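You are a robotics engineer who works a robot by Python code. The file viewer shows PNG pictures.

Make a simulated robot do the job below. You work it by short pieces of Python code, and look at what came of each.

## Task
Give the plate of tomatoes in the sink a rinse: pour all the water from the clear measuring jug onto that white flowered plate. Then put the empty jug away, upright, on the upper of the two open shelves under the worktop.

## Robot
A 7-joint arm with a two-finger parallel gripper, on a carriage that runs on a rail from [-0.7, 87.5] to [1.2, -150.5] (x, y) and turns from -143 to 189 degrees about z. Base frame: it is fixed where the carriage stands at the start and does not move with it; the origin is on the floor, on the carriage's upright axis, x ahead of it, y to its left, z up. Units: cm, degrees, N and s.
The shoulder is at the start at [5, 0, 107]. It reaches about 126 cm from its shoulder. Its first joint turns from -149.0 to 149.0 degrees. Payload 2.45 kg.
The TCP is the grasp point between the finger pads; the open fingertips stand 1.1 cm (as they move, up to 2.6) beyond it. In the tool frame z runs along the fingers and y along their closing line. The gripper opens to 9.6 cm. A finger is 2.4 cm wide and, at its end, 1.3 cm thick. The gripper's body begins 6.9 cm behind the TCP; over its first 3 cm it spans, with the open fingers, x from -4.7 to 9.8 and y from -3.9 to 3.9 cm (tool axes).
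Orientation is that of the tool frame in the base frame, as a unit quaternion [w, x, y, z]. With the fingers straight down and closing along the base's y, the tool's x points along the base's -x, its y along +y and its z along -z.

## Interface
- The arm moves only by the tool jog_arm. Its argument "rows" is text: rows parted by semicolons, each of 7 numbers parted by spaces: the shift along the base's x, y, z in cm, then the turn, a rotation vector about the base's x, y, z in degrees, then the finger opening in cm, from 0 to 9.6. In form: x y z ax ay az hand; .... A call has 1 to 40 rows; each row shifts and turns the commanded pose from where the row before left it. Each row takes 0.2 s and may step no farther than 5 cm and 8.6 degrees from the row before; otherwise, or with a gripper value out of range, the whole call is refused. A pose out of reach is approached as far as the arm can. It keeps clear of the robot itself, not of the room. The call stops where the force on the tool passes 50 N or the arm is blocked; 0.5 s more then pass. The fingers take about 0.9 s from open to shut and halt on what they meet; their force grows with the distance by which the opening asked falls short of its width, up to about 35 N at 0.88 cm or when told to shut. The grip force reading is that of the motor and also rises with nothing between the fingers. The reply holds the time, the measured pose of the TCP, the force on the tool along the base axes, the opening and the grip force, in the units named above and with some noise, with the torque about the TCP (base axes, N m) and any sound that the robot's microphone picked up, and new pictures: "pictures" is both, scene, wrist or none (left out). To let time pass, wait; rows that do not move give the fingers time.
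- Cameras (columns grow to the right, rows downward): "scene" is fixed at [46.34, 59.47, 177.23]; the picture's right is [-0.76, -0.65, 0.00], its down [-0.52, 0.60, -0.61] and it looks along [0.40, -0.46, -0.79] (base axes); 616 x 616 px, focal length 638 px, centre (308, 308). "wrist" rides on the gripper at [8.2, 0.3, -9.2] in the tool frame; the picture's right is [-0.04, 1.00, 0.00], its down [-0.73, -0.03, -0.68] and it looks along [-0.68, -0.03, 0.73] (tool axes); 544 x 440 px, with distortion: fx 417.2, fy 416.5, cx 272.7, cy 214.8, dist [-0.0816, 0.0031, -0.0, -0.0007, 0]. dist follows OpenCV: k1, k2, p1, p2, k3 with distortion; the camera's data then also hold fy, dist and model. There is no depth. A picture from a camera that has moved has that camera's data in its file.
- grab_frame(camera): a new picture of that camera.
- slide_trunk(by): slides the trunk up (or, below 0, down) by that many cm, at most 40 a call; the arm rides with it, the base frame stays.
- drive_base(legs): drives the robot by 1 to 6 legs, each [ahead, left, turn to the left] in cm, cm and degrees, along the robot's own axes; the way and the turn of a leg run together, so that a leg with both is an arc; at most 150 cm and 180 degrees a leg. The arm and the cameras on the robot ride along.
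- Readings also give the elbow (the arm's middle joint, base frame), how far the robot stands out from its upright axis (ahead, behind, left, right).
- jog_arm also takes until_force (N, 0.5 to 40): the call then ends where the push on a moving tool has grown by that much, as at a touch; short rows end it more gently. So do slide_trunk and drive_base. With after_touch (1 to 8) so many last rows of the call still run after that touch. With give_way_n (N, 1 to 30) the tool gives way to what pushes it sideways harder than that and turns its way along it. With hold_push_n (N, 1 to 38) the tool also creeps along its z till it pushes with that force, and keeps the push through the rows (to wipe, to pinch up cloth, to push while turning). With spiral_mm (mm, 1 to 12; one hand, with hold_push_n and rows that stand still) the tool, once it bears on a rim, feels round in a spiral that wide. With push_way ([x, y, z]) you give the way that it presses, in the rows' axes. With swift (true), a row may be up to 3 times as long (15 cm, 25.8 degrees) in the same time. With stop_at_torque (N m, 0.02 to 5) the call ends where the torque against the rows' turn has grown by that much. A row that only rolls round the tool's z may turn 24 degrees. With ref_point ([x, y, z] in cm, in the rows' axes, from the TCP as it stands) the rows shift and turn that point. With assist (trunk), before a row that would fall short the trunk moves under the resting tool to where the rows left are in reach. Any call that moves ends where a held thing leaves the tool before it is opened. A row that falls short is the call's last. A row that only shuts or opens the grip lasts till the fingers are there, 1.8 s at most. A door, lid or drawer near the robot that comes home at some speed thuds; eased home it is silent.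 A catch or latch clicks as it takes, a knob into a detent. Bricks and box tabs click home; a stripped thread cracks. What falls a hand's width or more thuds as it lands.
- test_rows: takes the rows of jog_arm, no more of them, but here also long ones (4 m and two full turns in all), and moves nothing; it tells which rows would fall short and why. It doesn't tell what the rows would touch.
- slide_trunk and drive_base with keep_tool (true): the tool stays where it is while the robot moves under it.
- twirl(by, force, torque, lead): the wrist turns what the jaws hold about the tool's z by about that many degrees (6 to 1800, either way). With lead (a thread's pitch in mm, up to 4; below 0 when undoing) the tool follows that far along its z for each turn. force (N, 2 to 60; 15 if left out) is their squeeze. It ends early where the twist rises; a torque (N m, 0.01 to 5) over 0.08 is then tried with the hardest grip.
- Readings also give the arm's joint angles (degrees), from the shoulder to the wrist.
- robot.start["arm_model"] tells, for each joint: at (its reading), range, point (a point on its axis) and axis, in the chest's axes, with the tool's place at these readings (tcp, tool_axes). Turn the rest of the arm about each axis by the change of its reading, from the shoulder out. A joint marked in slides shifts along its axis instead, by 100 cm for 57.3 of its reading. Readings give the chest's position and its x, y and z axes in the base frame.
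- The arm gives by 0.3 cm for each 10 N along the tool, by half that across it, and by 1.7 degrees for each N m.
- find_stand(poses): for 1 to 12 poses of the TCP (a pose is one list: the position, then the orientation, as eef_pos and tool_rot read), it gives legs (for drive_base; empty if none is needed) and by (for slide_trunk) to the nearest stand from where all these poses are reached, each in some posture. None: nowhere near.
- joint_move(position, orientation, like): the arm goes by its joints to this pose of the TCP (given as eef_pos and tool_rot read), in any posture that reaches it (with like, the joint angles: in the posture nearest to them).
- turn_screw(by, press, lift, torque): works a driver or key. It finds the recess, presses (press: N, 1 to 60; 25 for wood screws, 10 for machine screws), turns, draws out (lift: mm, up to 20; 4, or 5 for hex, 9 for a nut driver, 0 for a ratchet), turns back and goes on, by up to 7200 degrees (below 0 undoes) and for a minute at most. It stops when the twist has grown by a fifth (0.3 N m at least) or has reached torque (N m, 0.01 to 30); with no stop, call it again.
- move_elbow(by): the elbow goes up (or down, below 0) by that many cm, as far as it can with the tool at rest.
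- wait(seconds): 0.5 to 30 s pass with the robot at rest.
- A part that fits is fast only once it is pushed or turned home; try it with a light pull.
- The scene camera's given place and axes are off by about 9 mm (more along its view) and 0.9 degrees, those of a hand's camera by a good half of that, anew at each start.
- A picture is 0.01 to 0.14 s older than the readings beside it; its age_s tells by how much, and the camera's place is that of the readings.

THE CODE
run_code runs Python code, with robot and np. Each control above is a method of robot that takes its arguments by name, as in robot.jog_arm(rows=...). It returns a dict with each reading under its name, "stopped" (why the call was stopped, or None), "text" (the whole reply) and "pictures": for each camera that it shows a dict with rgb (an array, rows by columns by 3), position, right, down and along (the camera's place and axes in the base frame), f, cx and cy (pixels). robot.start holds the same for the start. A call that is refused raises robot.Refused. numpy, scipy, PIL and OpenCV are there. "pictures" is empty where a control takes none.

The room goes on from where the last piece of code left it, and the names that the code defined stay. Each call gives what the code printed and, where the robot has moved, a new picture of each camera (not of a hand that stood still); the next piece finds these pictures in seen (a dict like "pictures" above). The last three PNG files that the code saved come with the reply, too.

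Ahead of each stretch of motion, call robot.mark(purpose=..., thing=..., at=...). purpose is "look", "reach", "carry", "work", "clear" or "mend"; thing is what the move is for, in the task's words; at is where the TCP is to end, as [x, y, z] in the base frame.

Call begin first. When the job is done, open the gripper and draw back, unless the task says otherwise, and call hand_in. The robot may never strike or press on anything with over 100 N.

Request:
begin()

```text
The code runs in /workdir/runs/start0.
time_s: 0.0
eef_pos: [65.29, -24.79, 103.93]
tool_rot: [0.0, 0.0, 1.0, 0.0]
force: [0.3, -0.2, 1.1]
torque: [0.01, 0.01, 0.03]
gripper_width: 9.59
grip_force: 0.0
joint angles: [22.5, 105.9, 7.4, 5.1, 0.0, -105.9, -22.5]
elbow: [56.06, -21.03, 122.7]
trunk travel left (down, up): [-57.5, 13.5]
robot x, y, heading: [0.28, -0.31, 0.2]
stands out: [70.0, 21.9, 108.5, 171.6]
chest position: [-0.06, -0.03, 106.97]
chest axes: [[1.0, 0.0, 0.0], [0.0, 1.0, 0.0], [0.0, 0.0, 1.0]]
at 0 s; pictures: scene, wrist
```

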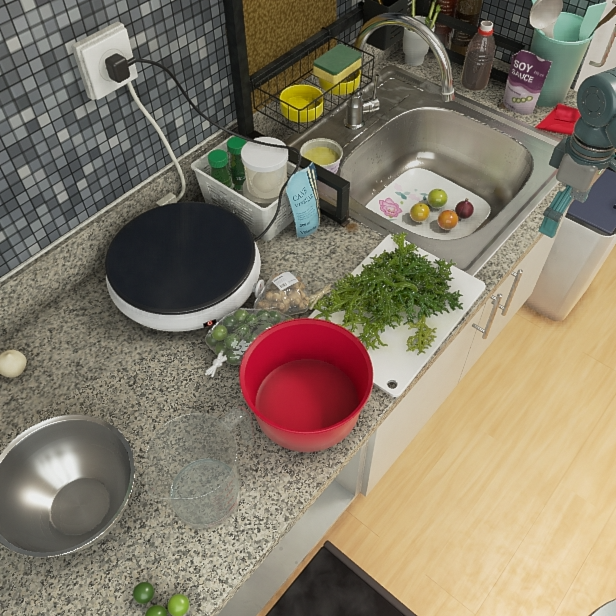

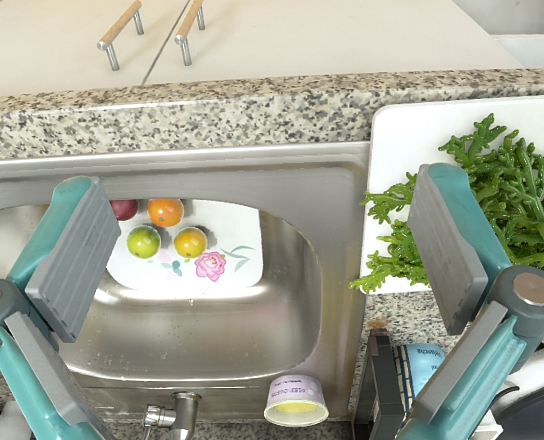

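```python
from PIL import Image
import cv2
s=robot.start
for k,v in s.items():
    if k not in('pictures','text'): print(k,v)
for c,p in s['pictures'].items():
    print(c,{k:v for k,v in p.items() if k!='rgb'})
sc=s['pictures']['scene'];wr=s['pictures']['wrist']
def crop(p,x0,y0,x1,y1,z,name):
    im=p['rgb'] if isinstance(p,dict) else p
    Image.fromarray(np.array(im,dtype=np.uint8)).crop((x0,y0,x1,y1)).resize(((x1-x0)*z,(y1-y0)*z),Image.BICUBIC).save(name)
crop(sc,120,380,280,550,6,'a.png')
crop(sc,200,400,450,616,4,'b.png')
crop(sc,320,80,616,320,4,'c.png')
print([x for x in dir(robot) if not x.startswith('_')])
```

```text
stopped None
time_s 0.0
eef_pos [65.29, -24.79, 103.93]
tool_rot [0.0, 0.0, 1.0, 0.0]
force [0.3, -0.2, 1.1]
torque [0.01, 0.01, 0.03]
gripper_width 9.59
grip_force 0.0
joint angles [22.5, 105.9, 7.4, 5.1, 0.0, -105.9, -22.5]
elbow [56.06, -21.03, 122.7]
trunk travel left (down, up) [-57.5, 13.5]
robot x, y, heading [0.28, -0.31, 0.2]
stands out [70.0, 21.9, 108.5, 171.6]
chest position [-0.06, -0.03, 106.97]
chest axes [[1.0, 0.0, 0.0], [0.0, 1.0, 0.0], [0.0, 0.0, 1.0]]
arm_model {'at': [22.46, 105.91, 7.36, 5.09, 0.0, -105.91, -22.46], 'range': [[-147.0, 147.0], [38.0, 138.0], [0.0, 17.0], [0.0, 17.0], [-164.0, 164.0], [-115.0, 115.0], [-172.0, 172.0]], 'point': [[5.0, 0.0, -13.0], [5.0, 0.0, 0.0], [46.64, -17.21, 12.85], [56.31, -21.21, 15.83], [56.31, -21.21, 15.83], [65.19, -24.88, 18.57], [65.19, -24.88, 12.07]], 'axis': [[0.0, 0.0, -1.0], [-0.382, -0.9242, 0.0], [0.8887, -0.3674, 0.2742], [0.8887, -0.3674, 0.2742], [0.8887, -0.3674, 0.2742], [-0.382, -0.9242, 0.0001], [0.0, -0.0001, -1.0]], 'slides': [False, False, True, True, False, False, False], 'tcp': [65.19, -24.88, -3.09], 'tool_axes': [[-1.0, -0.0001, 0.0], [-0.0001, 1.0, -0.0001],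 [0.0, -0.0001, -1.0]]}
scene {'position': array([ 46.34,  59.47, 177.23]), 'right': array([-0.7572, -0.6532,  0.    ]), 'down': array([-0.5169,  0.5992, -0.6114]), 'along': array([ 0.3994, -0.4629, -0.7913]), 'f': 637.5, 'cx': 308.0, 'cy': 308.0, 'age_s': 0.045}
wrist {'position': array([ 57.09, -24.47, 113.08]), 'right': array([3.770e-02, 9.993e-01, 7.000e-04]), 'down': array([ 0.7336, -0.0281,  0.6791]), 'along': array([ 0.6785, -0.0251, -0.734 ]), 'f': 417.2, 'cx': 272.7, 'cy': 214.8, 'fy': 416.5, 'dist': array([-0.0816,  0.0031, -0.    , -0.0007,  0.    ]), 'model': 'radial', 'age_s': 0.018}
['Refused', 'start']
at 0 s; pictures: a.png, b.png, c.png
```

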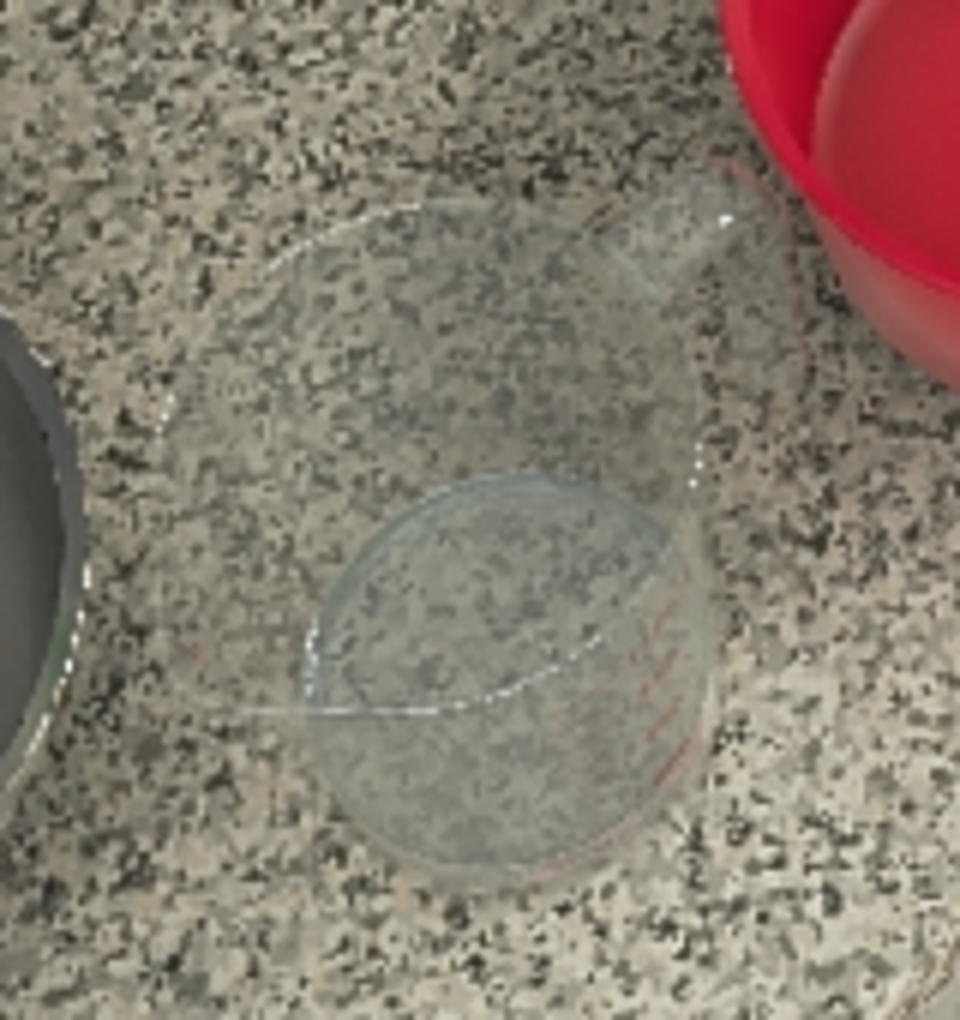

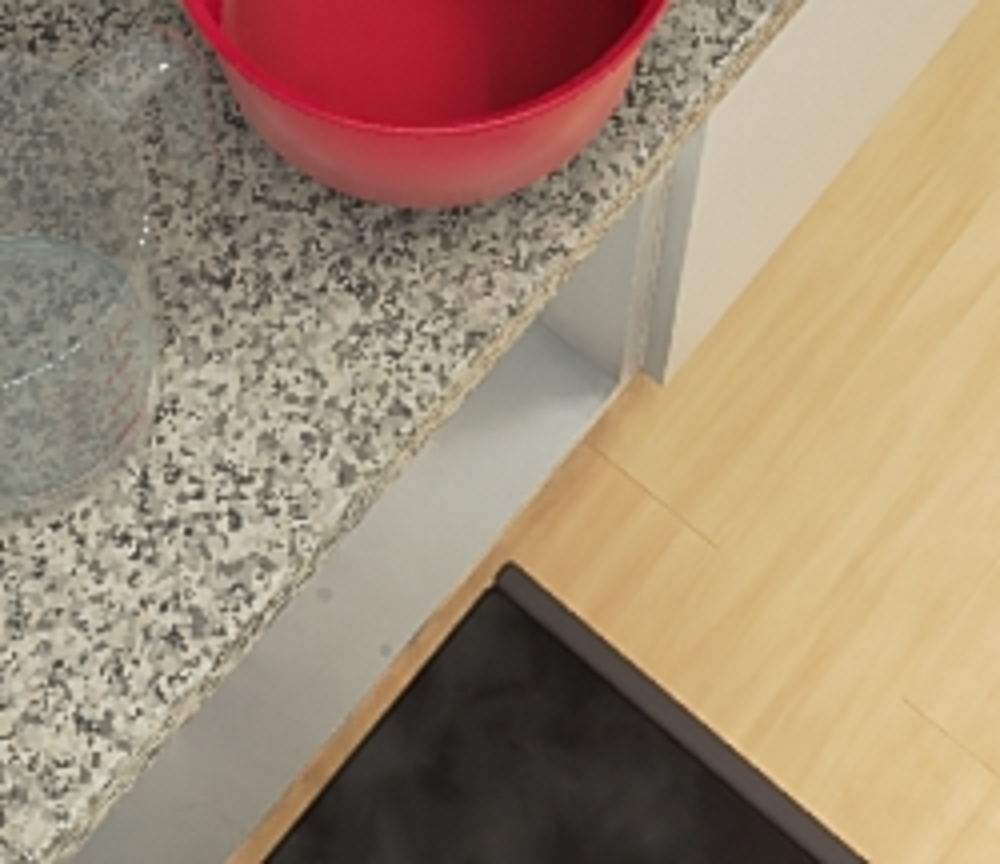

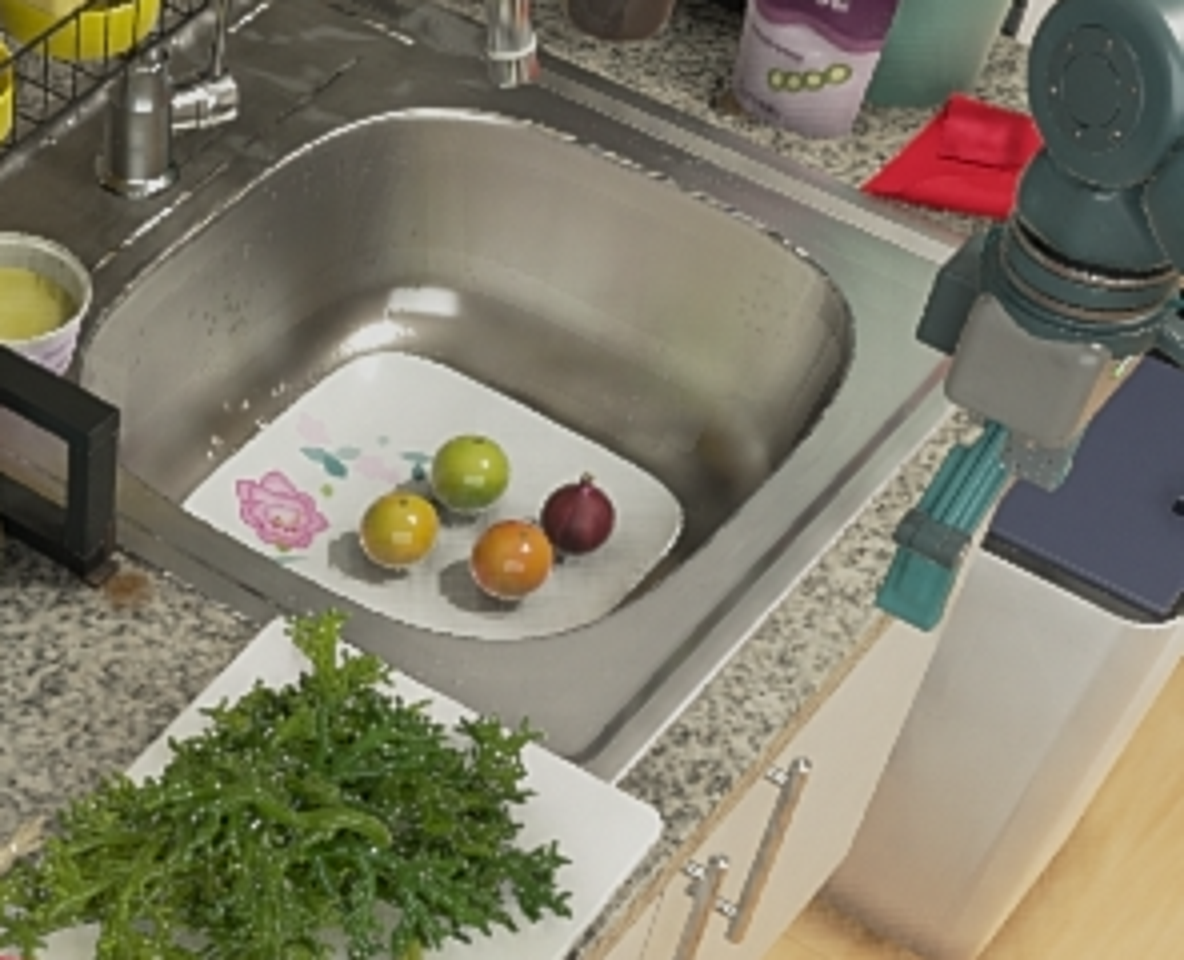

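```python
from scipy.spatial.transform import Rotation as Rot
np.set_printoptions(precision=2,suppress=True)
def ray(p,u,v):
    if 'dist' in p:
        K=np.array([[p['f'],0,p['cx']],[0,p['fy'],p['cy']],[0,0,1]])
        x,y=cv2.undistortPoints(np.array([[[u,v]]],float),K,np.array(p['dist'],float))[0,0]
    else: x,y=(u-p['cx'])/p['f'],(v-p['cy'])/p['f']
    d=np.array(p['along'])+x*np.array(p['right'])+y*np.array(p['down'])
    return np.array(p['position'],float),d/np.linalg.norm(d)
def onp(p,u,v,val,ax=2):
    o,d=ray(p,u,v);return o+d*(val-o[ax])/d[ax]
def tri(*obs):
    A=np.zeros((3,3));b=np.zeros(3);R=[ray(*o) for o in obs]
    for o,d in R:
        M=np.eye(3)-np.outer(d,d);A+=M;b+=M@o
    X=np.linalg.solve(A,b)
    return X,[round(float(np.linalg.norm(np.cross(X-o,d))),2) for o,d in R]
def proj(p,X):
    X=np.atleast_2d(X)-np.array(p['position'])
    x=X@np.array(p['right'])/(X@np.array(p['along']));y=X@np.array(p['down'])/(X@np.array(p['along']))
    if 'dist' in p:
        k1,k2,p1,p2,k3=p['dist'];r2=x*x+y*y;k=1+k1*r2+k2*r2**2+k3*r2**3
        x,y=x*k+2*p1*x*y+p2*(r2+2*x*x),y*k+p1*(r2+2*y*y)+2*p2*x*y
    return np.c_[p['cx']+p['f']*x,p['cy']+p.get('fy',p['f'])*y]
def avg(cam,n=8):
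    fs=[robot.grab_frame(camera=cam)['pictures'][cam] for _ in range(n)]
    p=dict(fs[-1]);p['rgb']=np.mean([f['rgb'] for f in fs],0).round().astype(np.uint8);return p
sc=avg('scene');wr0=avg('wrist')
for n,a,b in [('green',(437.5,198),(144,241)),('yel',(420,212.5),(190,242)),('or',(448,220),(165,211)),('board',(485,285),(376,108)),('rose',(390,208),(210,265)),('stain',(351.5,226.5),(377,324))]:
    print(n,tri((sc,*a),(wr0,*b)))
crop(sc,120,380,280,550,6,'a.png')
crop(wr0,0,0,544,440,2,'b.png')
crop(sc,0,0,616,616,2,'c.png')
```

```text
green (array([ 95.12, -42.56,  76.68]), [0.37, 0.37])
yel (array([ 95.81, -36.68,  76.19]), [0.2, 0.2])
or (array([ 89.58, -38.42,  76.77]), [0.03, 0.03])
board (array([ 70.68, -18.01,  87.86]), [0.19, 0.19])
rose (array([102.96, -35.34,  74.07]), [0.23, 0.23])
stain (array([ 98.51, -14.19,  87.19]), [0.09, 0.09])
at 0 s; pictures: a.png, b.png, c.png
```

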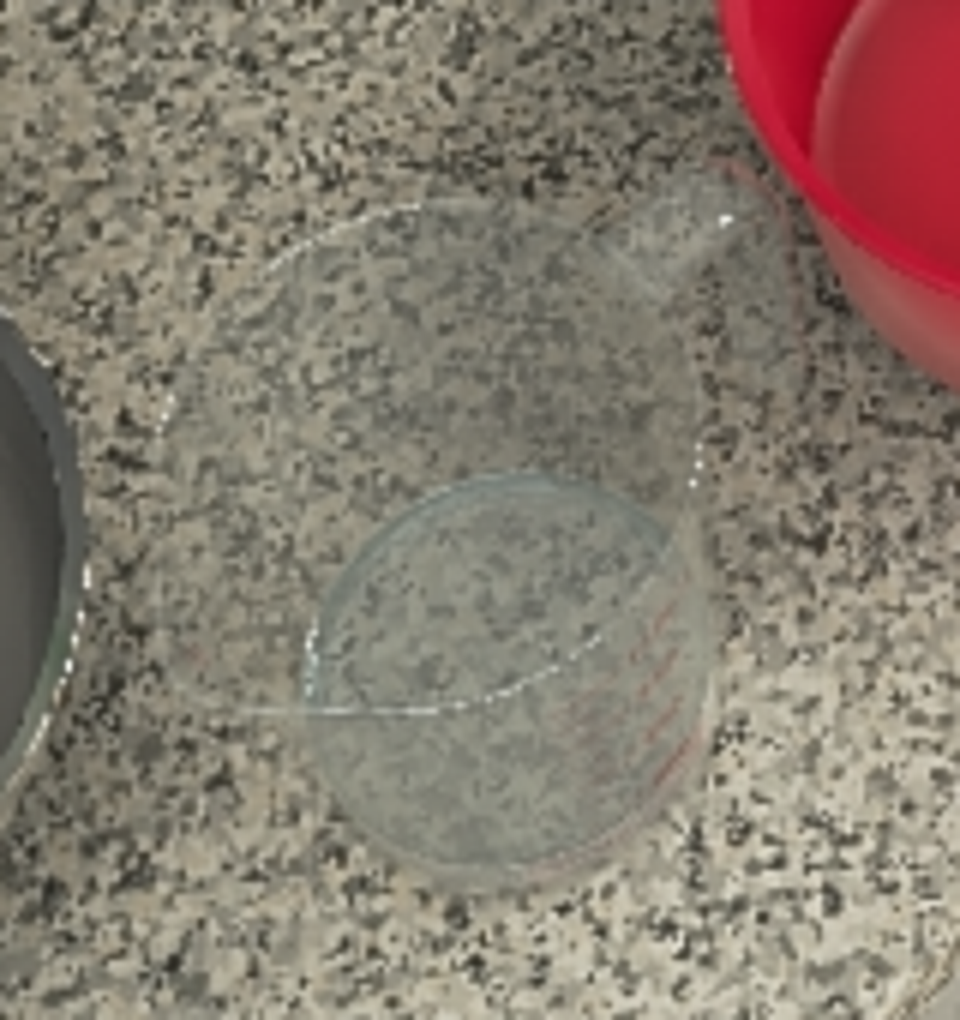

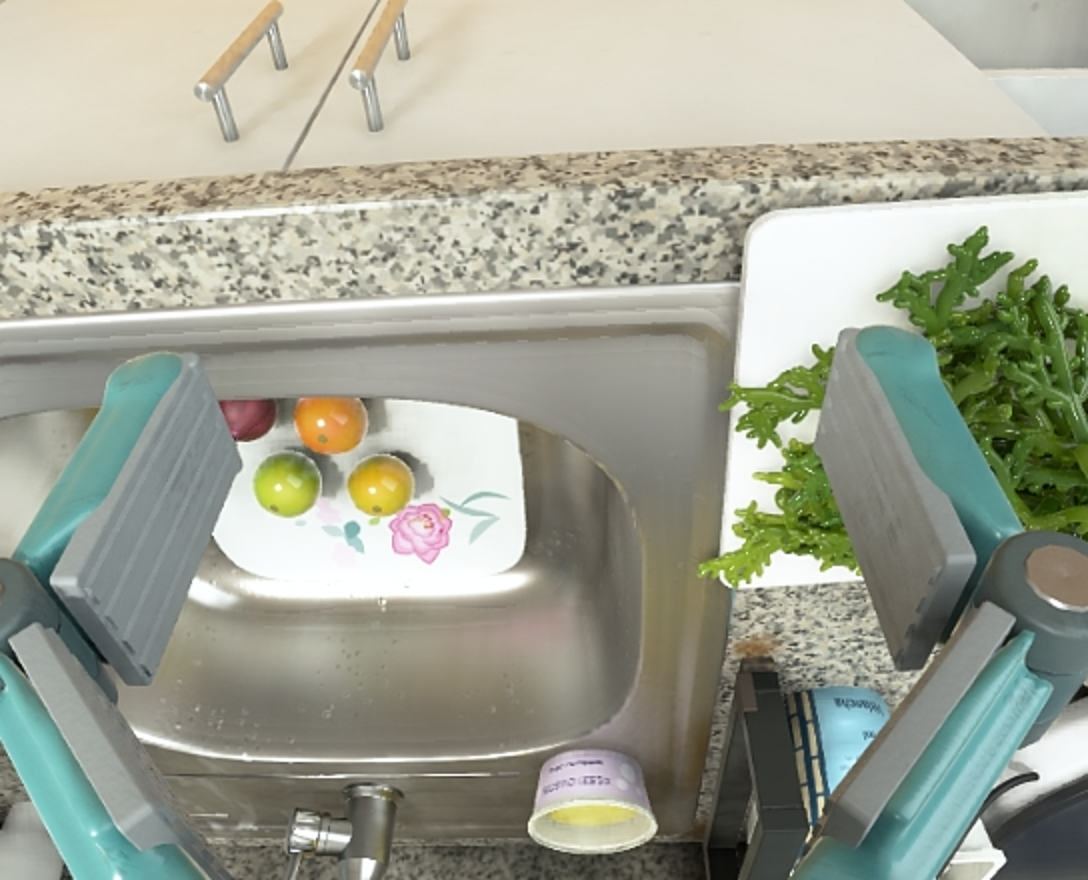

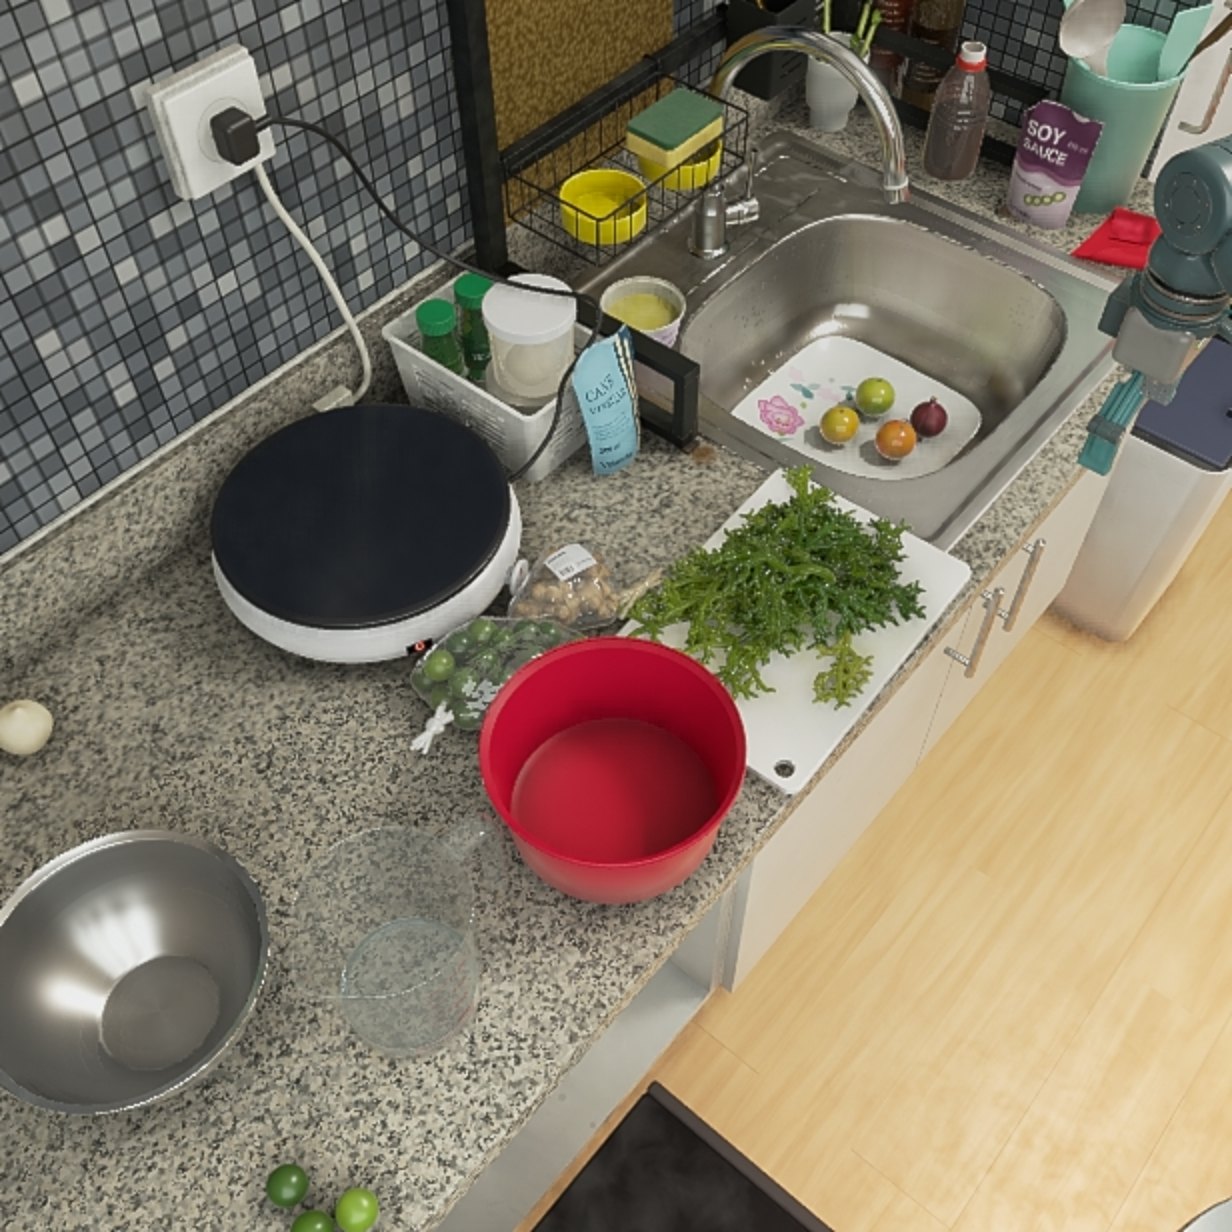

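```python
Z=86.8
for n,uv,z in [('jug base',(205,495),Z),('edge1',(215,616),Z),('edge2',(395,405),Z),('edge3',(545,210),Z),('lime',(178,605),Z+1.5),('lime2',(144,592),Z+1.5),('steel base',(80,507),Z),('red base',(308,398),Z),('faucet base',(354,123),Z)]:
    print(n,onp(sc,*uv,z))
for z in (96,98,100,102,104):
    print(z,[onp(sc,120+u/6,380+v/6,z) for u,v in [(430,455),(160,440),(700,450),(430,203),(440,712),(165,700),(725,218)]])
for z in (96,98,100,102):
    print('red',z,[onp(sc,u,v,z) for u,v in [(306,375),(240,375),(373,375),(306,318),(306,433)]])
for z in (94,96,98):
    print('steel',z,[onp(sc,u,v,z) for u,v in [(62,484),(135,470),(70,415),(50,556)]])
for x in (71,73,75):
    print('shelf',x,onp(sc,200+618/4,400+380/4,x,0),onp(sc,200+230/4,400+860/4,x,0),onp(sc,366,496,x,0), onp(wr0,495,37,x,0))
print(onp(sc,327,541,0),onp(sc,417,616,0),onp(sc,266,616,0),onp(sc,560,320,0),onp(sc,610,610,0))
crop(wr0,424,0,544,100,8,'b.png')
```

```text
jug base [80.82 42.55 86.8 ]
edge1 [67.99 52.97 86.8 ]
edge2 [68.57 12.34 86.8 ]
edge3 [ 71.93 -44.    86.8 ]
lime [72.21 55.29 88.3 ]
lime2 [76.77 57.14 88.3 ]
steel base [93.19 55.58 86.8 ]
red base [79.98 20.49 86.8 ]
faucet base [119.22 -41.28  86.8 ]
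96 [array([82.7 , 41.65, 96.  ]), array([87.64, 45.42, 96.  ]), array([78.14, 37.54, 96.  ]), array([87.44, 37.25, 96.  ]), array([78.11, 45.61, 96.  ]), array([82.86, 49.35, 96.  ]), array([81.85, 32.95, 96.  ])]
98 [array([81.81, 42.08, 98.  ]), array([86.62, 45.76, 98.  ]), array([77.35, 38.08, 98.  ]), array([86.43, 37.8 , 98.  ]), array([77.33, 45.95, 98.  ]), array([81.96, 49.6 , 98.  ]), array([80.98, 33.6 , 98.  ])]
100 [array([ 80.91,  42.52, 100.  ]), array([ 85.61,  46.11, 100.  ]), array([ 76.57,  38.62, 100.  ]), array([ 85.42,  38.34, 100.  ]), array([ 76.55,  46.29, 100.  ]), array([ 81.06,  49.85, 100.  ]), array([ 80.1 ,  34.26, 100.  ])]
102 [array([ 80.02,  42.96, 102.  ]), array([ 84.59,  46.46, 102.  ]), array([ 75.79,  39.16, 102.  ]), array([ 84.41,  38.89, 102.  ]), array([ 75.76,  46.64, 102.  ]), array([ 80.16,  50.1 , 102.  ]), array([ 79.23,  34.91, 102.  ])]
104 [array([ 79.12,  43.4 , 104.  ]), array([ 83.57,  46.8 , 104.  ]), array([ 75.01,  39.7 , 104.  ]), array([ 83.39,  39.44, 104.  ]), array([ 74.98,  46.98, 104.  ]), array([ 79.26,  50.35, 104.  ]), array([ 78.35,  35.56, 104.  ])]
red 96 [array([79.33, 21.69, 96.  ]), array([86.77, 28.11, 96.  ]), array([71.77, 15.18, 96.  ]), array([86.27, 13.68, 96.  ]), array([73.12, 28.86, 96.  ])]
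red 98 [array([78.52, 22.62, 98.  ]), array([85.78, 28.89, 98.  ]), array([71.15, 16.27, 98.  ]), array([85.28, 14.81, 98.  ]), array([72.46, 29.61, 98.  ])]
red 100 [array([ 77.7 ,  23.55, 100.  ]), array([ 84.78,  29.66, 100.  ]), array([ 70.52,  17.36, 100.  ]), array([ 84.3 ,  15.94, 100.  ]), array([ 71.8 ,  30.37, 100.  ])]
red 102 [array([ 76.89,  24.48, 102.  ]), array([ 83.78,  30.43, 102.  ]), array([ 69.89,  18.45, 102.  ]), array([ 83.32,  17.06, 102.  ]), array([ 71.14,  31.12, 102.  ])]
steel 94 [array([93.92, 55.53, 94.  ]), array([87.97, 47.74, 94.  ]), array([101.77,  48.44,  94.  ]), array([87.16, 62.26, 94.  ])]
steel 96 [array([92.78, 55.63, 96.  ]), array([86.97, 48.03, 96.  ]), array([100.44,  48.7 ,  96.  ]), array([86.18, 62.2 , 96.  ])]
steel 98 [array([91.64, 55.72, 98.  ]), array([85.97, 48.31, 98.  ]), array([99.11, 48.97, 98.  ]), array([85.2 , 62.13, 98.  ])]
shelf 71 [71.   16.59 52.92] [71.   45.1  50.01] [71.   11.61 42.68] [71.   -4.2  74.42]
shelf 73 [73.   13.12 42.83] [73.   43.94 39.69] [73.    7.73 31.77] [73.   -1.28 68.86]
shelf 75 [75.    9.64 32.75] [75.   42.77 29.38] [75.    3.84 20.86] [75.    1.63 63.3 ]
[79.16 13.47  0.  ] [49.63 12.97  0.  ] [78.89 38.21  0.  ] [ 66.29 -97.23  -0.  ] [ 12.86 -20.62   0.  ]
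at 0 s; pictures: b.png
```

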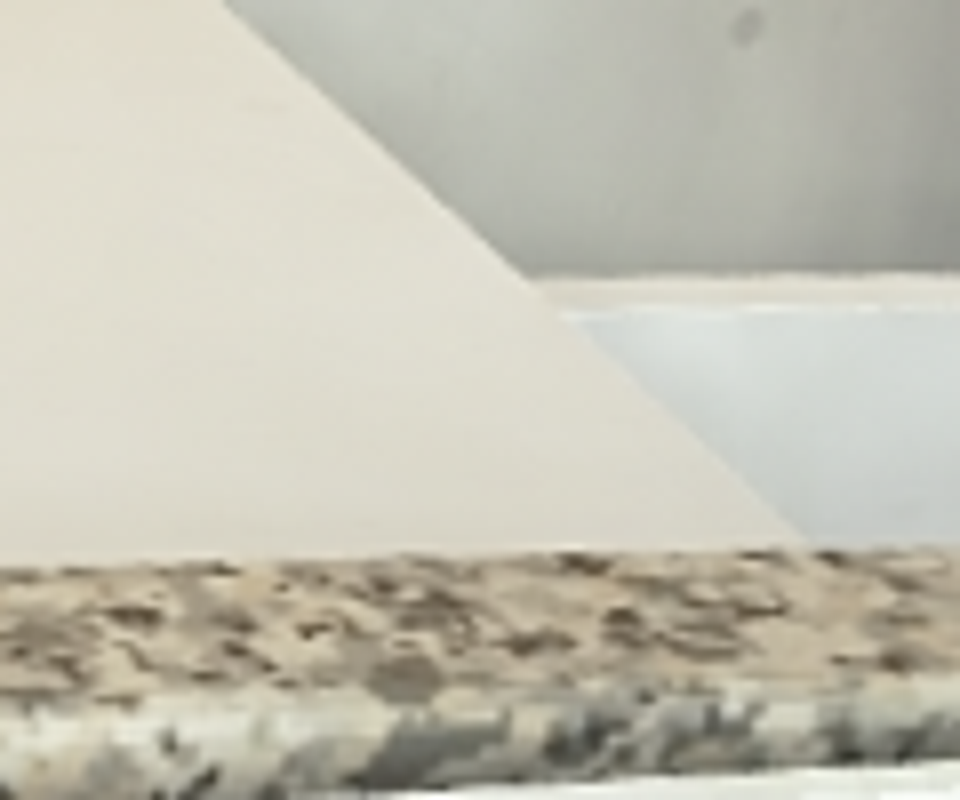

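```python
def q2R(q): return Rot.from_quat([q[1],q[2],q[3],q[0]])
def R2q(R): x,y,z,w=R.as_quat(); return [w,x,y,z]
Rdown=q2R([0,0,1,0])
def RT(pitch,yaw=0,roll=0):
    # fingers toward +x, pitched down; roll about the horizontal approach line, then yaw
    return Rot.from_euler('z',yaw,degrees=True)*Rot.from_euler('x',roll,degrees=True)*Rot.from_euler('y',-(90-pitch),degrees=True)*Rdown
class S: pass
st=S(); st.p=np.array(s['eef_pos'],float); st.R=Rdown; st.g=9.6
def rows_from(poses):
    p,R=st.p,st.R;out=[]
    for P,Q,g in poses:
        d=np.array(P)-p;rv=(Q*R.inv()).as_rotvec(degrees=True)
        out.append(' '.join('%.4f'%v for v in [*d,*rv,g]));p,R=np.array(P),Q
    return ';'.join(out)
def ease(t): return t*t*(3-2*t)
def line(P,Q,g,n,frm=None):
    p0,R0,g0=frm or (st.p,st.R,st.g)
    rv=(Q*R0.inv()).as_rotvec()
    return [(p0+(np.array(P)-p0)*ease(i/n),Rot.from_rotvec(rv*ease(i/n))*R0,g0+(g-g0)*ease(i/n)) for i in range(1,n+1)]
def show(r):
    for k in ['stopped','time_s','eef_pos','tool_rot','force','torque','gripper_width','grip_force','joint angles','chest position']: print(k,r.get(k))
def run(poses,**kw):
    r=robot.jog_arm(rows=rows_from(poses),**kw)
    if r['stopped']: st.p=np.array(r['eef_pos'],float);st.R=q2R(r['tool_rot']);st.g=poses[-1][2]
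    else: st.p,st.R,st.g=np.array(poses[-1][0],float),poses[-1][1],poses[-1][2]
    st.r=r;print(r['text']);return r
def test(poses): print(robot.test_rows(rows=rows_from(poses))['text'])
print(RT(40).as_matrix())
ps=line([64,34.5,98],RT(42),9.6,20)
t=robot.test_rows(rows=rows_from(ps));print(t['text'])
# finger shape, from the start picture (tool frame)
for n,uv,y in [('R pad tip a',(421,165),4.8),('R pad tip b',(408,222),4.8),('R pad root a',(473,285),4.8),('R pad root b',(448,333),4.8),('L pad tip a',(98,178),-4.8),('L tip b',(121,232),-4.8),('L root a',(40,297),-4.8),('L root b',(75,341),-4.8)]:
    X=onp(wr0,*uv,st.p[1]+y,1);print(n,Rdown.inv().apply(X-st.p))
for n,uv in [('knuckle',(532,287)),('kn in',(492,300)),('outer tip',(466,172)),('outer mid',(472,195)),('outer root',(511,265)),('L outer tip',(54,190)),('L outer root',(7,278))]:
    X=onp(wr0,*uv,st.p[0]-1.2,0);print(n,Rdown.inv().apply(X-st.p))
```

```text
[[-0.64  0.    0.77]
 [ 0.    1.    0.  ]
 [-0.77  0.   -0.64]]
every row is in reach
R pad tip a [0.2  4.8  1.66]
R pad tip b [-2.25  4.8   1.57]
R pad root a [ 0.2   4.8  -3.16]
R pad root b [-2.06  4.8  -3.09]
L pad tip a [ 1.37 -4.8  -0.04]
L tip b [-0.85 -4.8   0.04]
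L root a [ 1.37 -4.8  -4.1 ]
L root b [-0.55 -4.8  -4.  ]
knuckle [ 1.2   5.48 -4.02]
kn in [ 1.2  4.5 -4.3]
outer tip [ 1.2   5.41 -0.05]
outer mid [ 1.2   5.23 -1.04]
outer root [ 1.2   5.27 -3.41]
L outer tip [ 1.2  -6.06 -0.3 ]
L outer root [ 1.2  -5.95 -3.44]
at 0 s; pictures: scene, wrist
```

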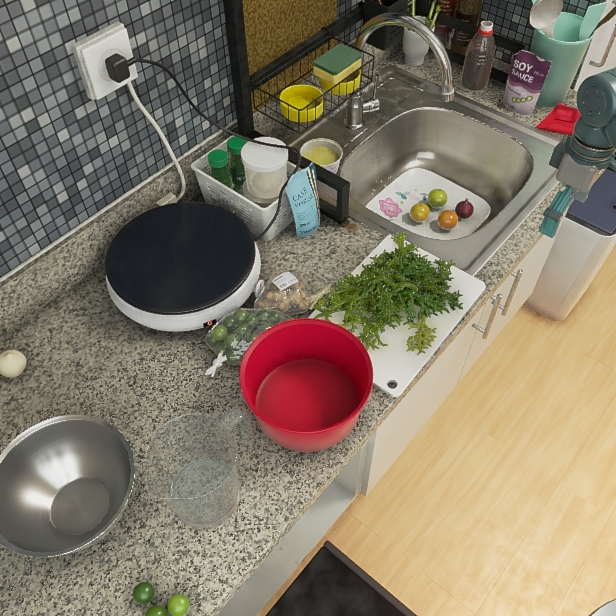

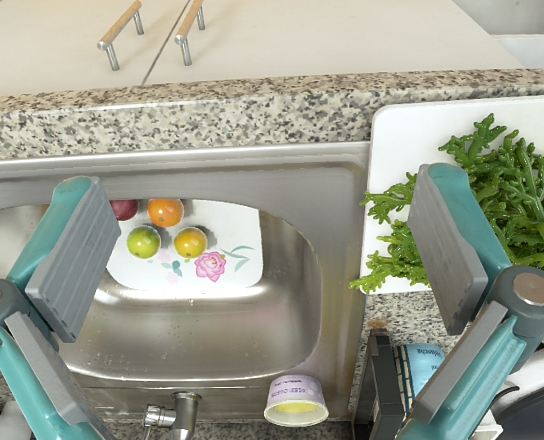

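```python
robot.mark(purpose='reach',thing='clear measuring jug',at=[64,35,99])
r=run(line([64,35,99],RT(40,-3),9.6,20))
w1=avg('wrist');s1=avg('scene')
Image.fromarray(w1['rgb'][::-1,::-1]).resize((1360,1100),Image.BICUBIC).save('a.png')
```

```text
time_s: 4.5
eef_pos: [63.87, 34.9, 98.85]
tool_rot: [0.423, 0.024, 0.906, -0.01]
force: [0.8, 0.2, -0.1]
torque: [-0.02, 0.03, -0.01]
gripper_width: 9.59
grip_force: 0.1
joint angles: [-40.2, 95.9, 3.7, 1.8, -37.0, -60.7, 51.4]
elbow: [39.6, 29.23, 111.52]
joints allow a turn about the tool's z of: [120.0, -220.0]
trunk travel left (down, up): [-57.5, 13.5]
robot x, y, heading: [0.28, -0.31, 0.2]
stands out: [65.8, 21.8, 108.5, 171.6]
chest position: [-0.06, -0.03, 106.97]
chest axes: [[1.0, 0.0, 0.0], [0.0, 1.0, 0.0], [0.0, 0.0, 1.0]]
at 4 s; pictures: scene, wrist, a.png
```

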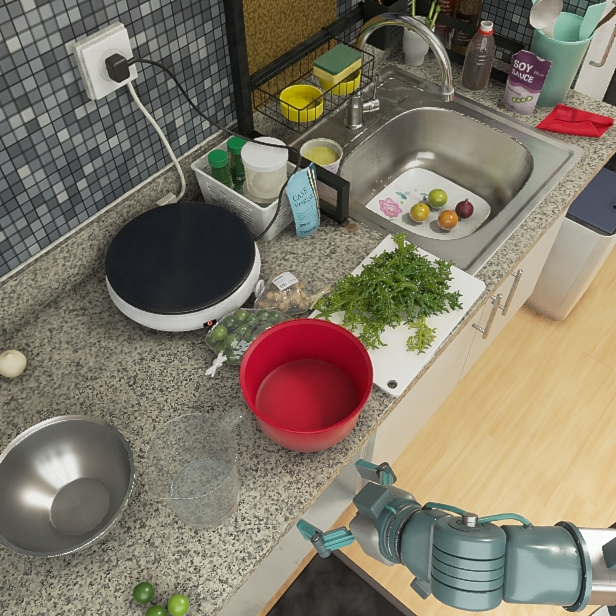

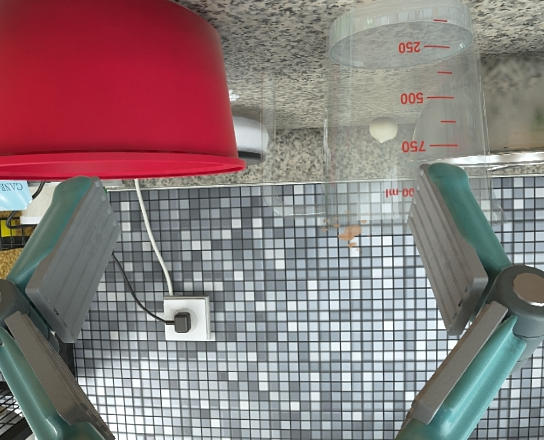

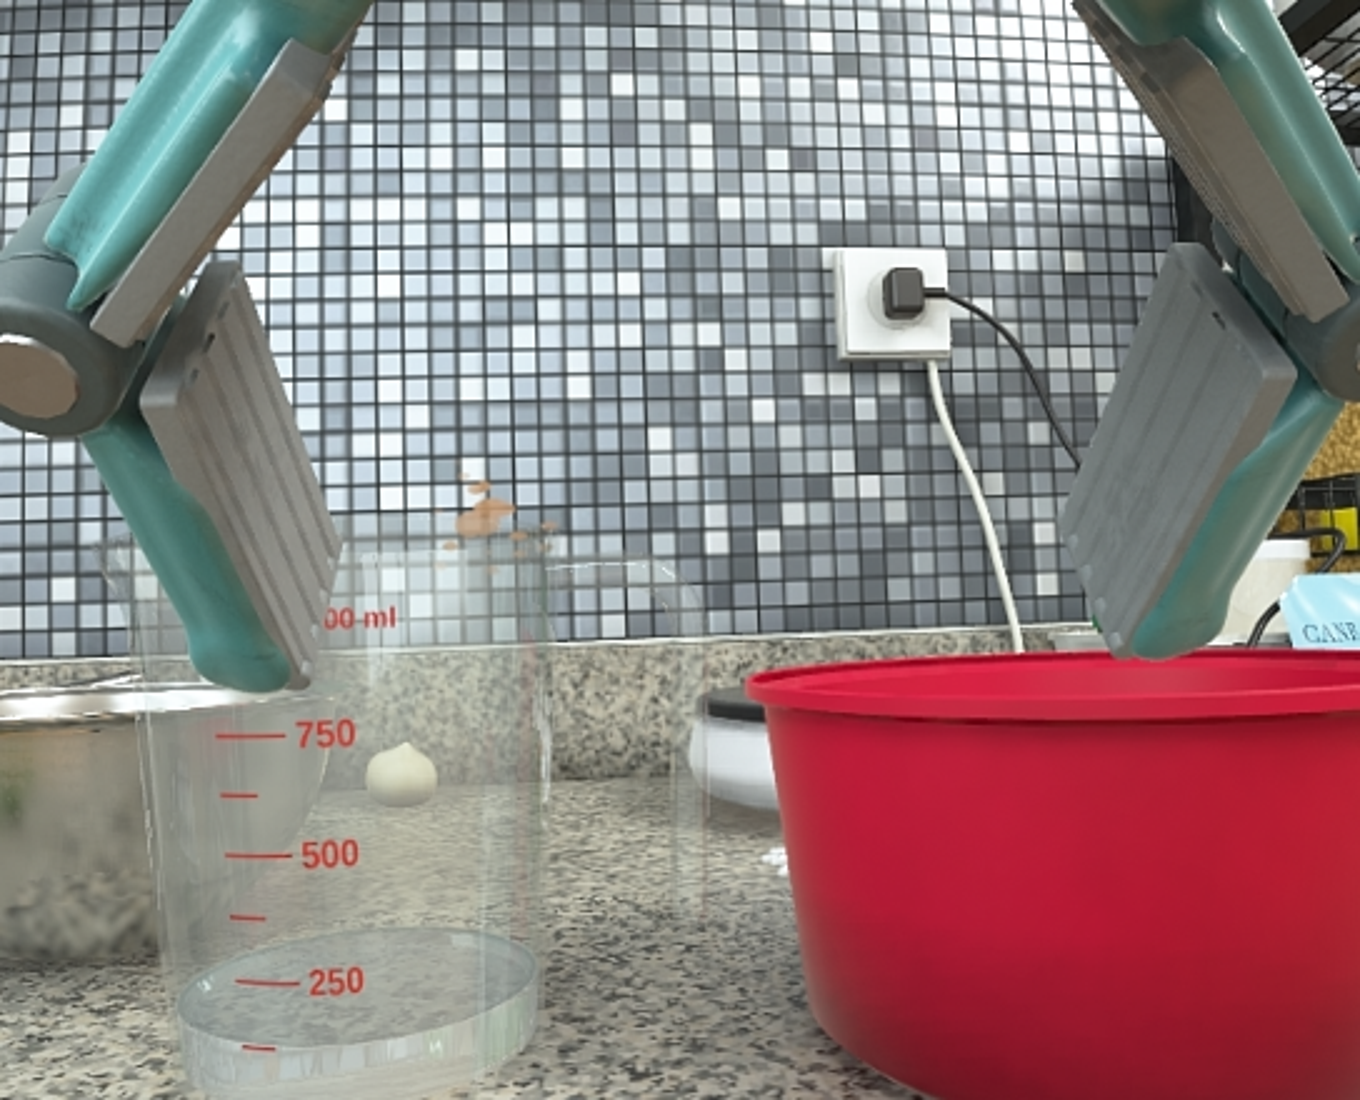

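```python
w1=avg('wrist',16)
print({k:v for k,v in w1.items() if k!='rgb'})
crop(w1,220,40,360,240,6,'a.png')
def F(u,v): return (544-u/2.5-.5,440-v/2.5-.5)
print('onion',tri((sc,12,363),(w1,*F(401,778))))
print('plug',tri((sc,116,68),(w1,*F(903,291))))
print('socket corner',tri((sc,94,99),(w1,*F(845,358))))
for x in (79.3,80.3,81.3):
  for n,uv in [('h out',(707,760)),('h in',(673,760)),('h bottom',(690,925)),('h top',(600,560)),('wall',(548,700)),('wall low',(538,1000)),('rim',(550,535)),('red rim',(747,682)),('red wall',(767,720)),('red low',(805,1000)),('spout',(95,540))]:
    print(x,n,onp(w1,*F(*uv),x,0))
```

```text
{'position': array([51.65, 35.95, 98.52]), 'right': array([0.08, 1.  , 0.03]), 'down': array([-0.05, -0.03,  1.  ]), 'along': array([ 1.  , -0.08,  0.05]), 'f': 417.2, 'cx': 272.7, 'cy': 214.8, 'fy': 416.5, 'dist': array([-0.08,  0.  , -0.  , -0.  ,  0.  ]), 'model': 'radial', 'age_s': 0.033}
onion (array([120.46,  48.49,  88.45]), [0.38, 0.38])
plug (array([126.74,  11.85, 122.35]), [0.42, 0.42])
socket corner (array([129.04,  15.84, 117.83]), [0.55, 0.55])
79.3 h out [79.3  33.11 94.59]
79.3 h in [79.3  34.01 94.63]
79.3 h bottom [79.3  33.7  90.24]
79.3 h top [79.3  35.79 99.98]
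79.3 wall [79.3  37.26 96.33]
79.3 wall low [79.3  37.76 88.46]
79.3 rim [ 79.3   37.09 100.68]
79.3 red rim [79.3  31.97 96.62]
79.3 red wall [79.3  31.47 95.59]
79.3 red low [79.3  30.68 88.05]
79.3 spout [ 79.3   49.04 100.86]
80.3 h out [80.3  33.01 94.45]
80.3 h in [80.3  33.94 94.49]
80.3 h bottom [80.3  33.62 89.94]
80.3 h top [ 80.3   35.78 100.03]
80.3 wall [80.3  37.3  96.25]
80.3 wall low [80.3  37.82 88.1 ]
80.3 rim [ 80.3   37.13 100.76]
80.3 red rim [80.3  31.83 96.55]
80.3 red wall [80.3  31.31 95.48]
80.3 red low [80.3  30.49 87.67]
80.3 spout [ 80.3   49.51 100.95]
81.3 h out [81.3  32.91 94.31]
81.3 h in [81.3  33.87 94.35]
81.3 h bottom [81.3  33.54 89.64]
81.3 h top [ 81.3   35.78 100.09]
81.3 wall [81.3  37.35 96.17]
81.3 wall low [81.3  37.89 87.73]
81.3 rim [ 81.3   37.17 100.84]
81.3 red rim [81.3  31.69 96.48]
81.3 red wall [81.3  31.15 95.37]
81.3 red low [81.3  30.3  87.29]
81.3 spout [ 81.3   49.99 101.03]
at 4 s; pictures: a.png
```

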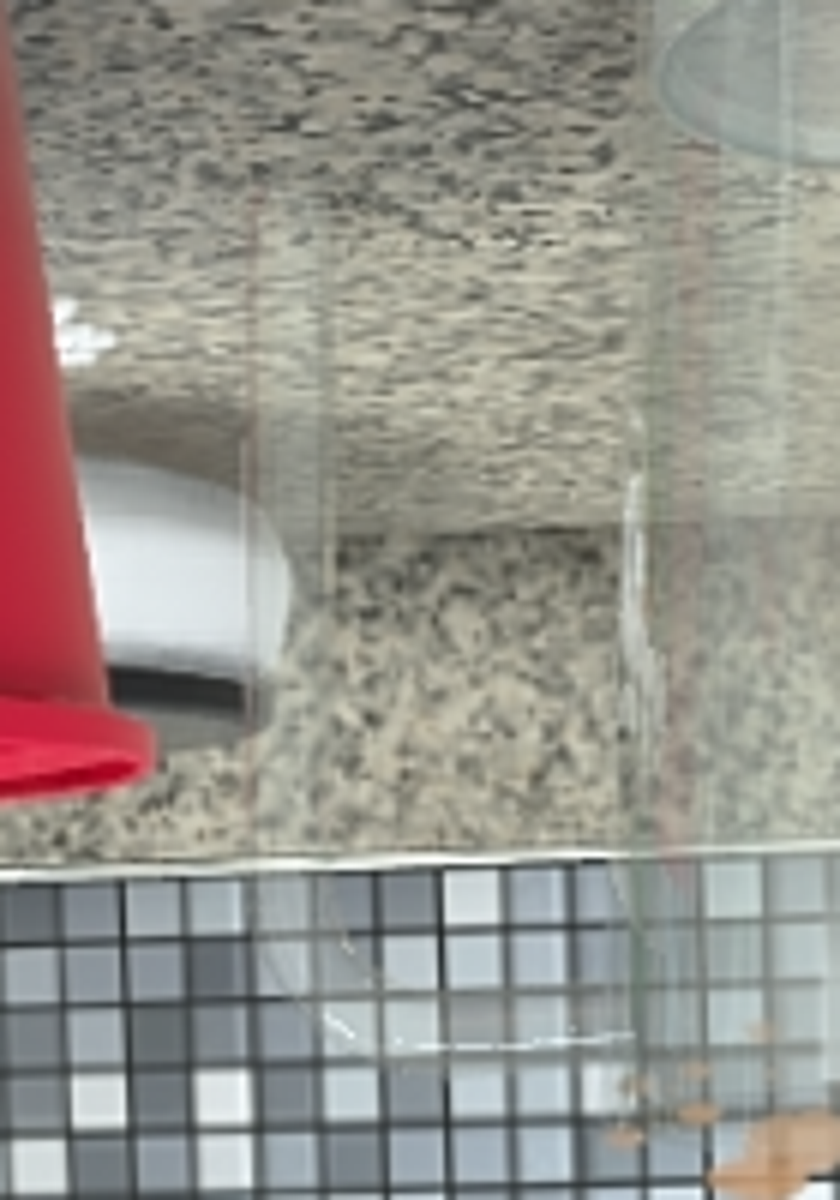

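```python
s1=avg('scene',16)
crop(s1,280,440,616,616,4,'a.png')
im=s1['rgb'][395:470,205:270].astype(float)
im=np.clip((im-im.mean())*1.8+128,0,255)
Image.fromarray(im.astype(np.uint8)).resize((65*14,75*14),Image.BICUBIC).save('b.png')
crop(s1,285,450,405,570,9,'c.png')
print(proj(s1,[st.r['eef_pos']+st.R.apply(v) for v in [(0,4.8,1.1),(0,-4.8,1.1),(0,0,-21.66),(8.2,.3,-9.2)]]))
```

```text
[[298.71 524.15]
 [349.94 471.26]
 [458.84 560.62]
 [404.98 572.66]]
at 4 s; pictures: a.png, b.png, c.png
```

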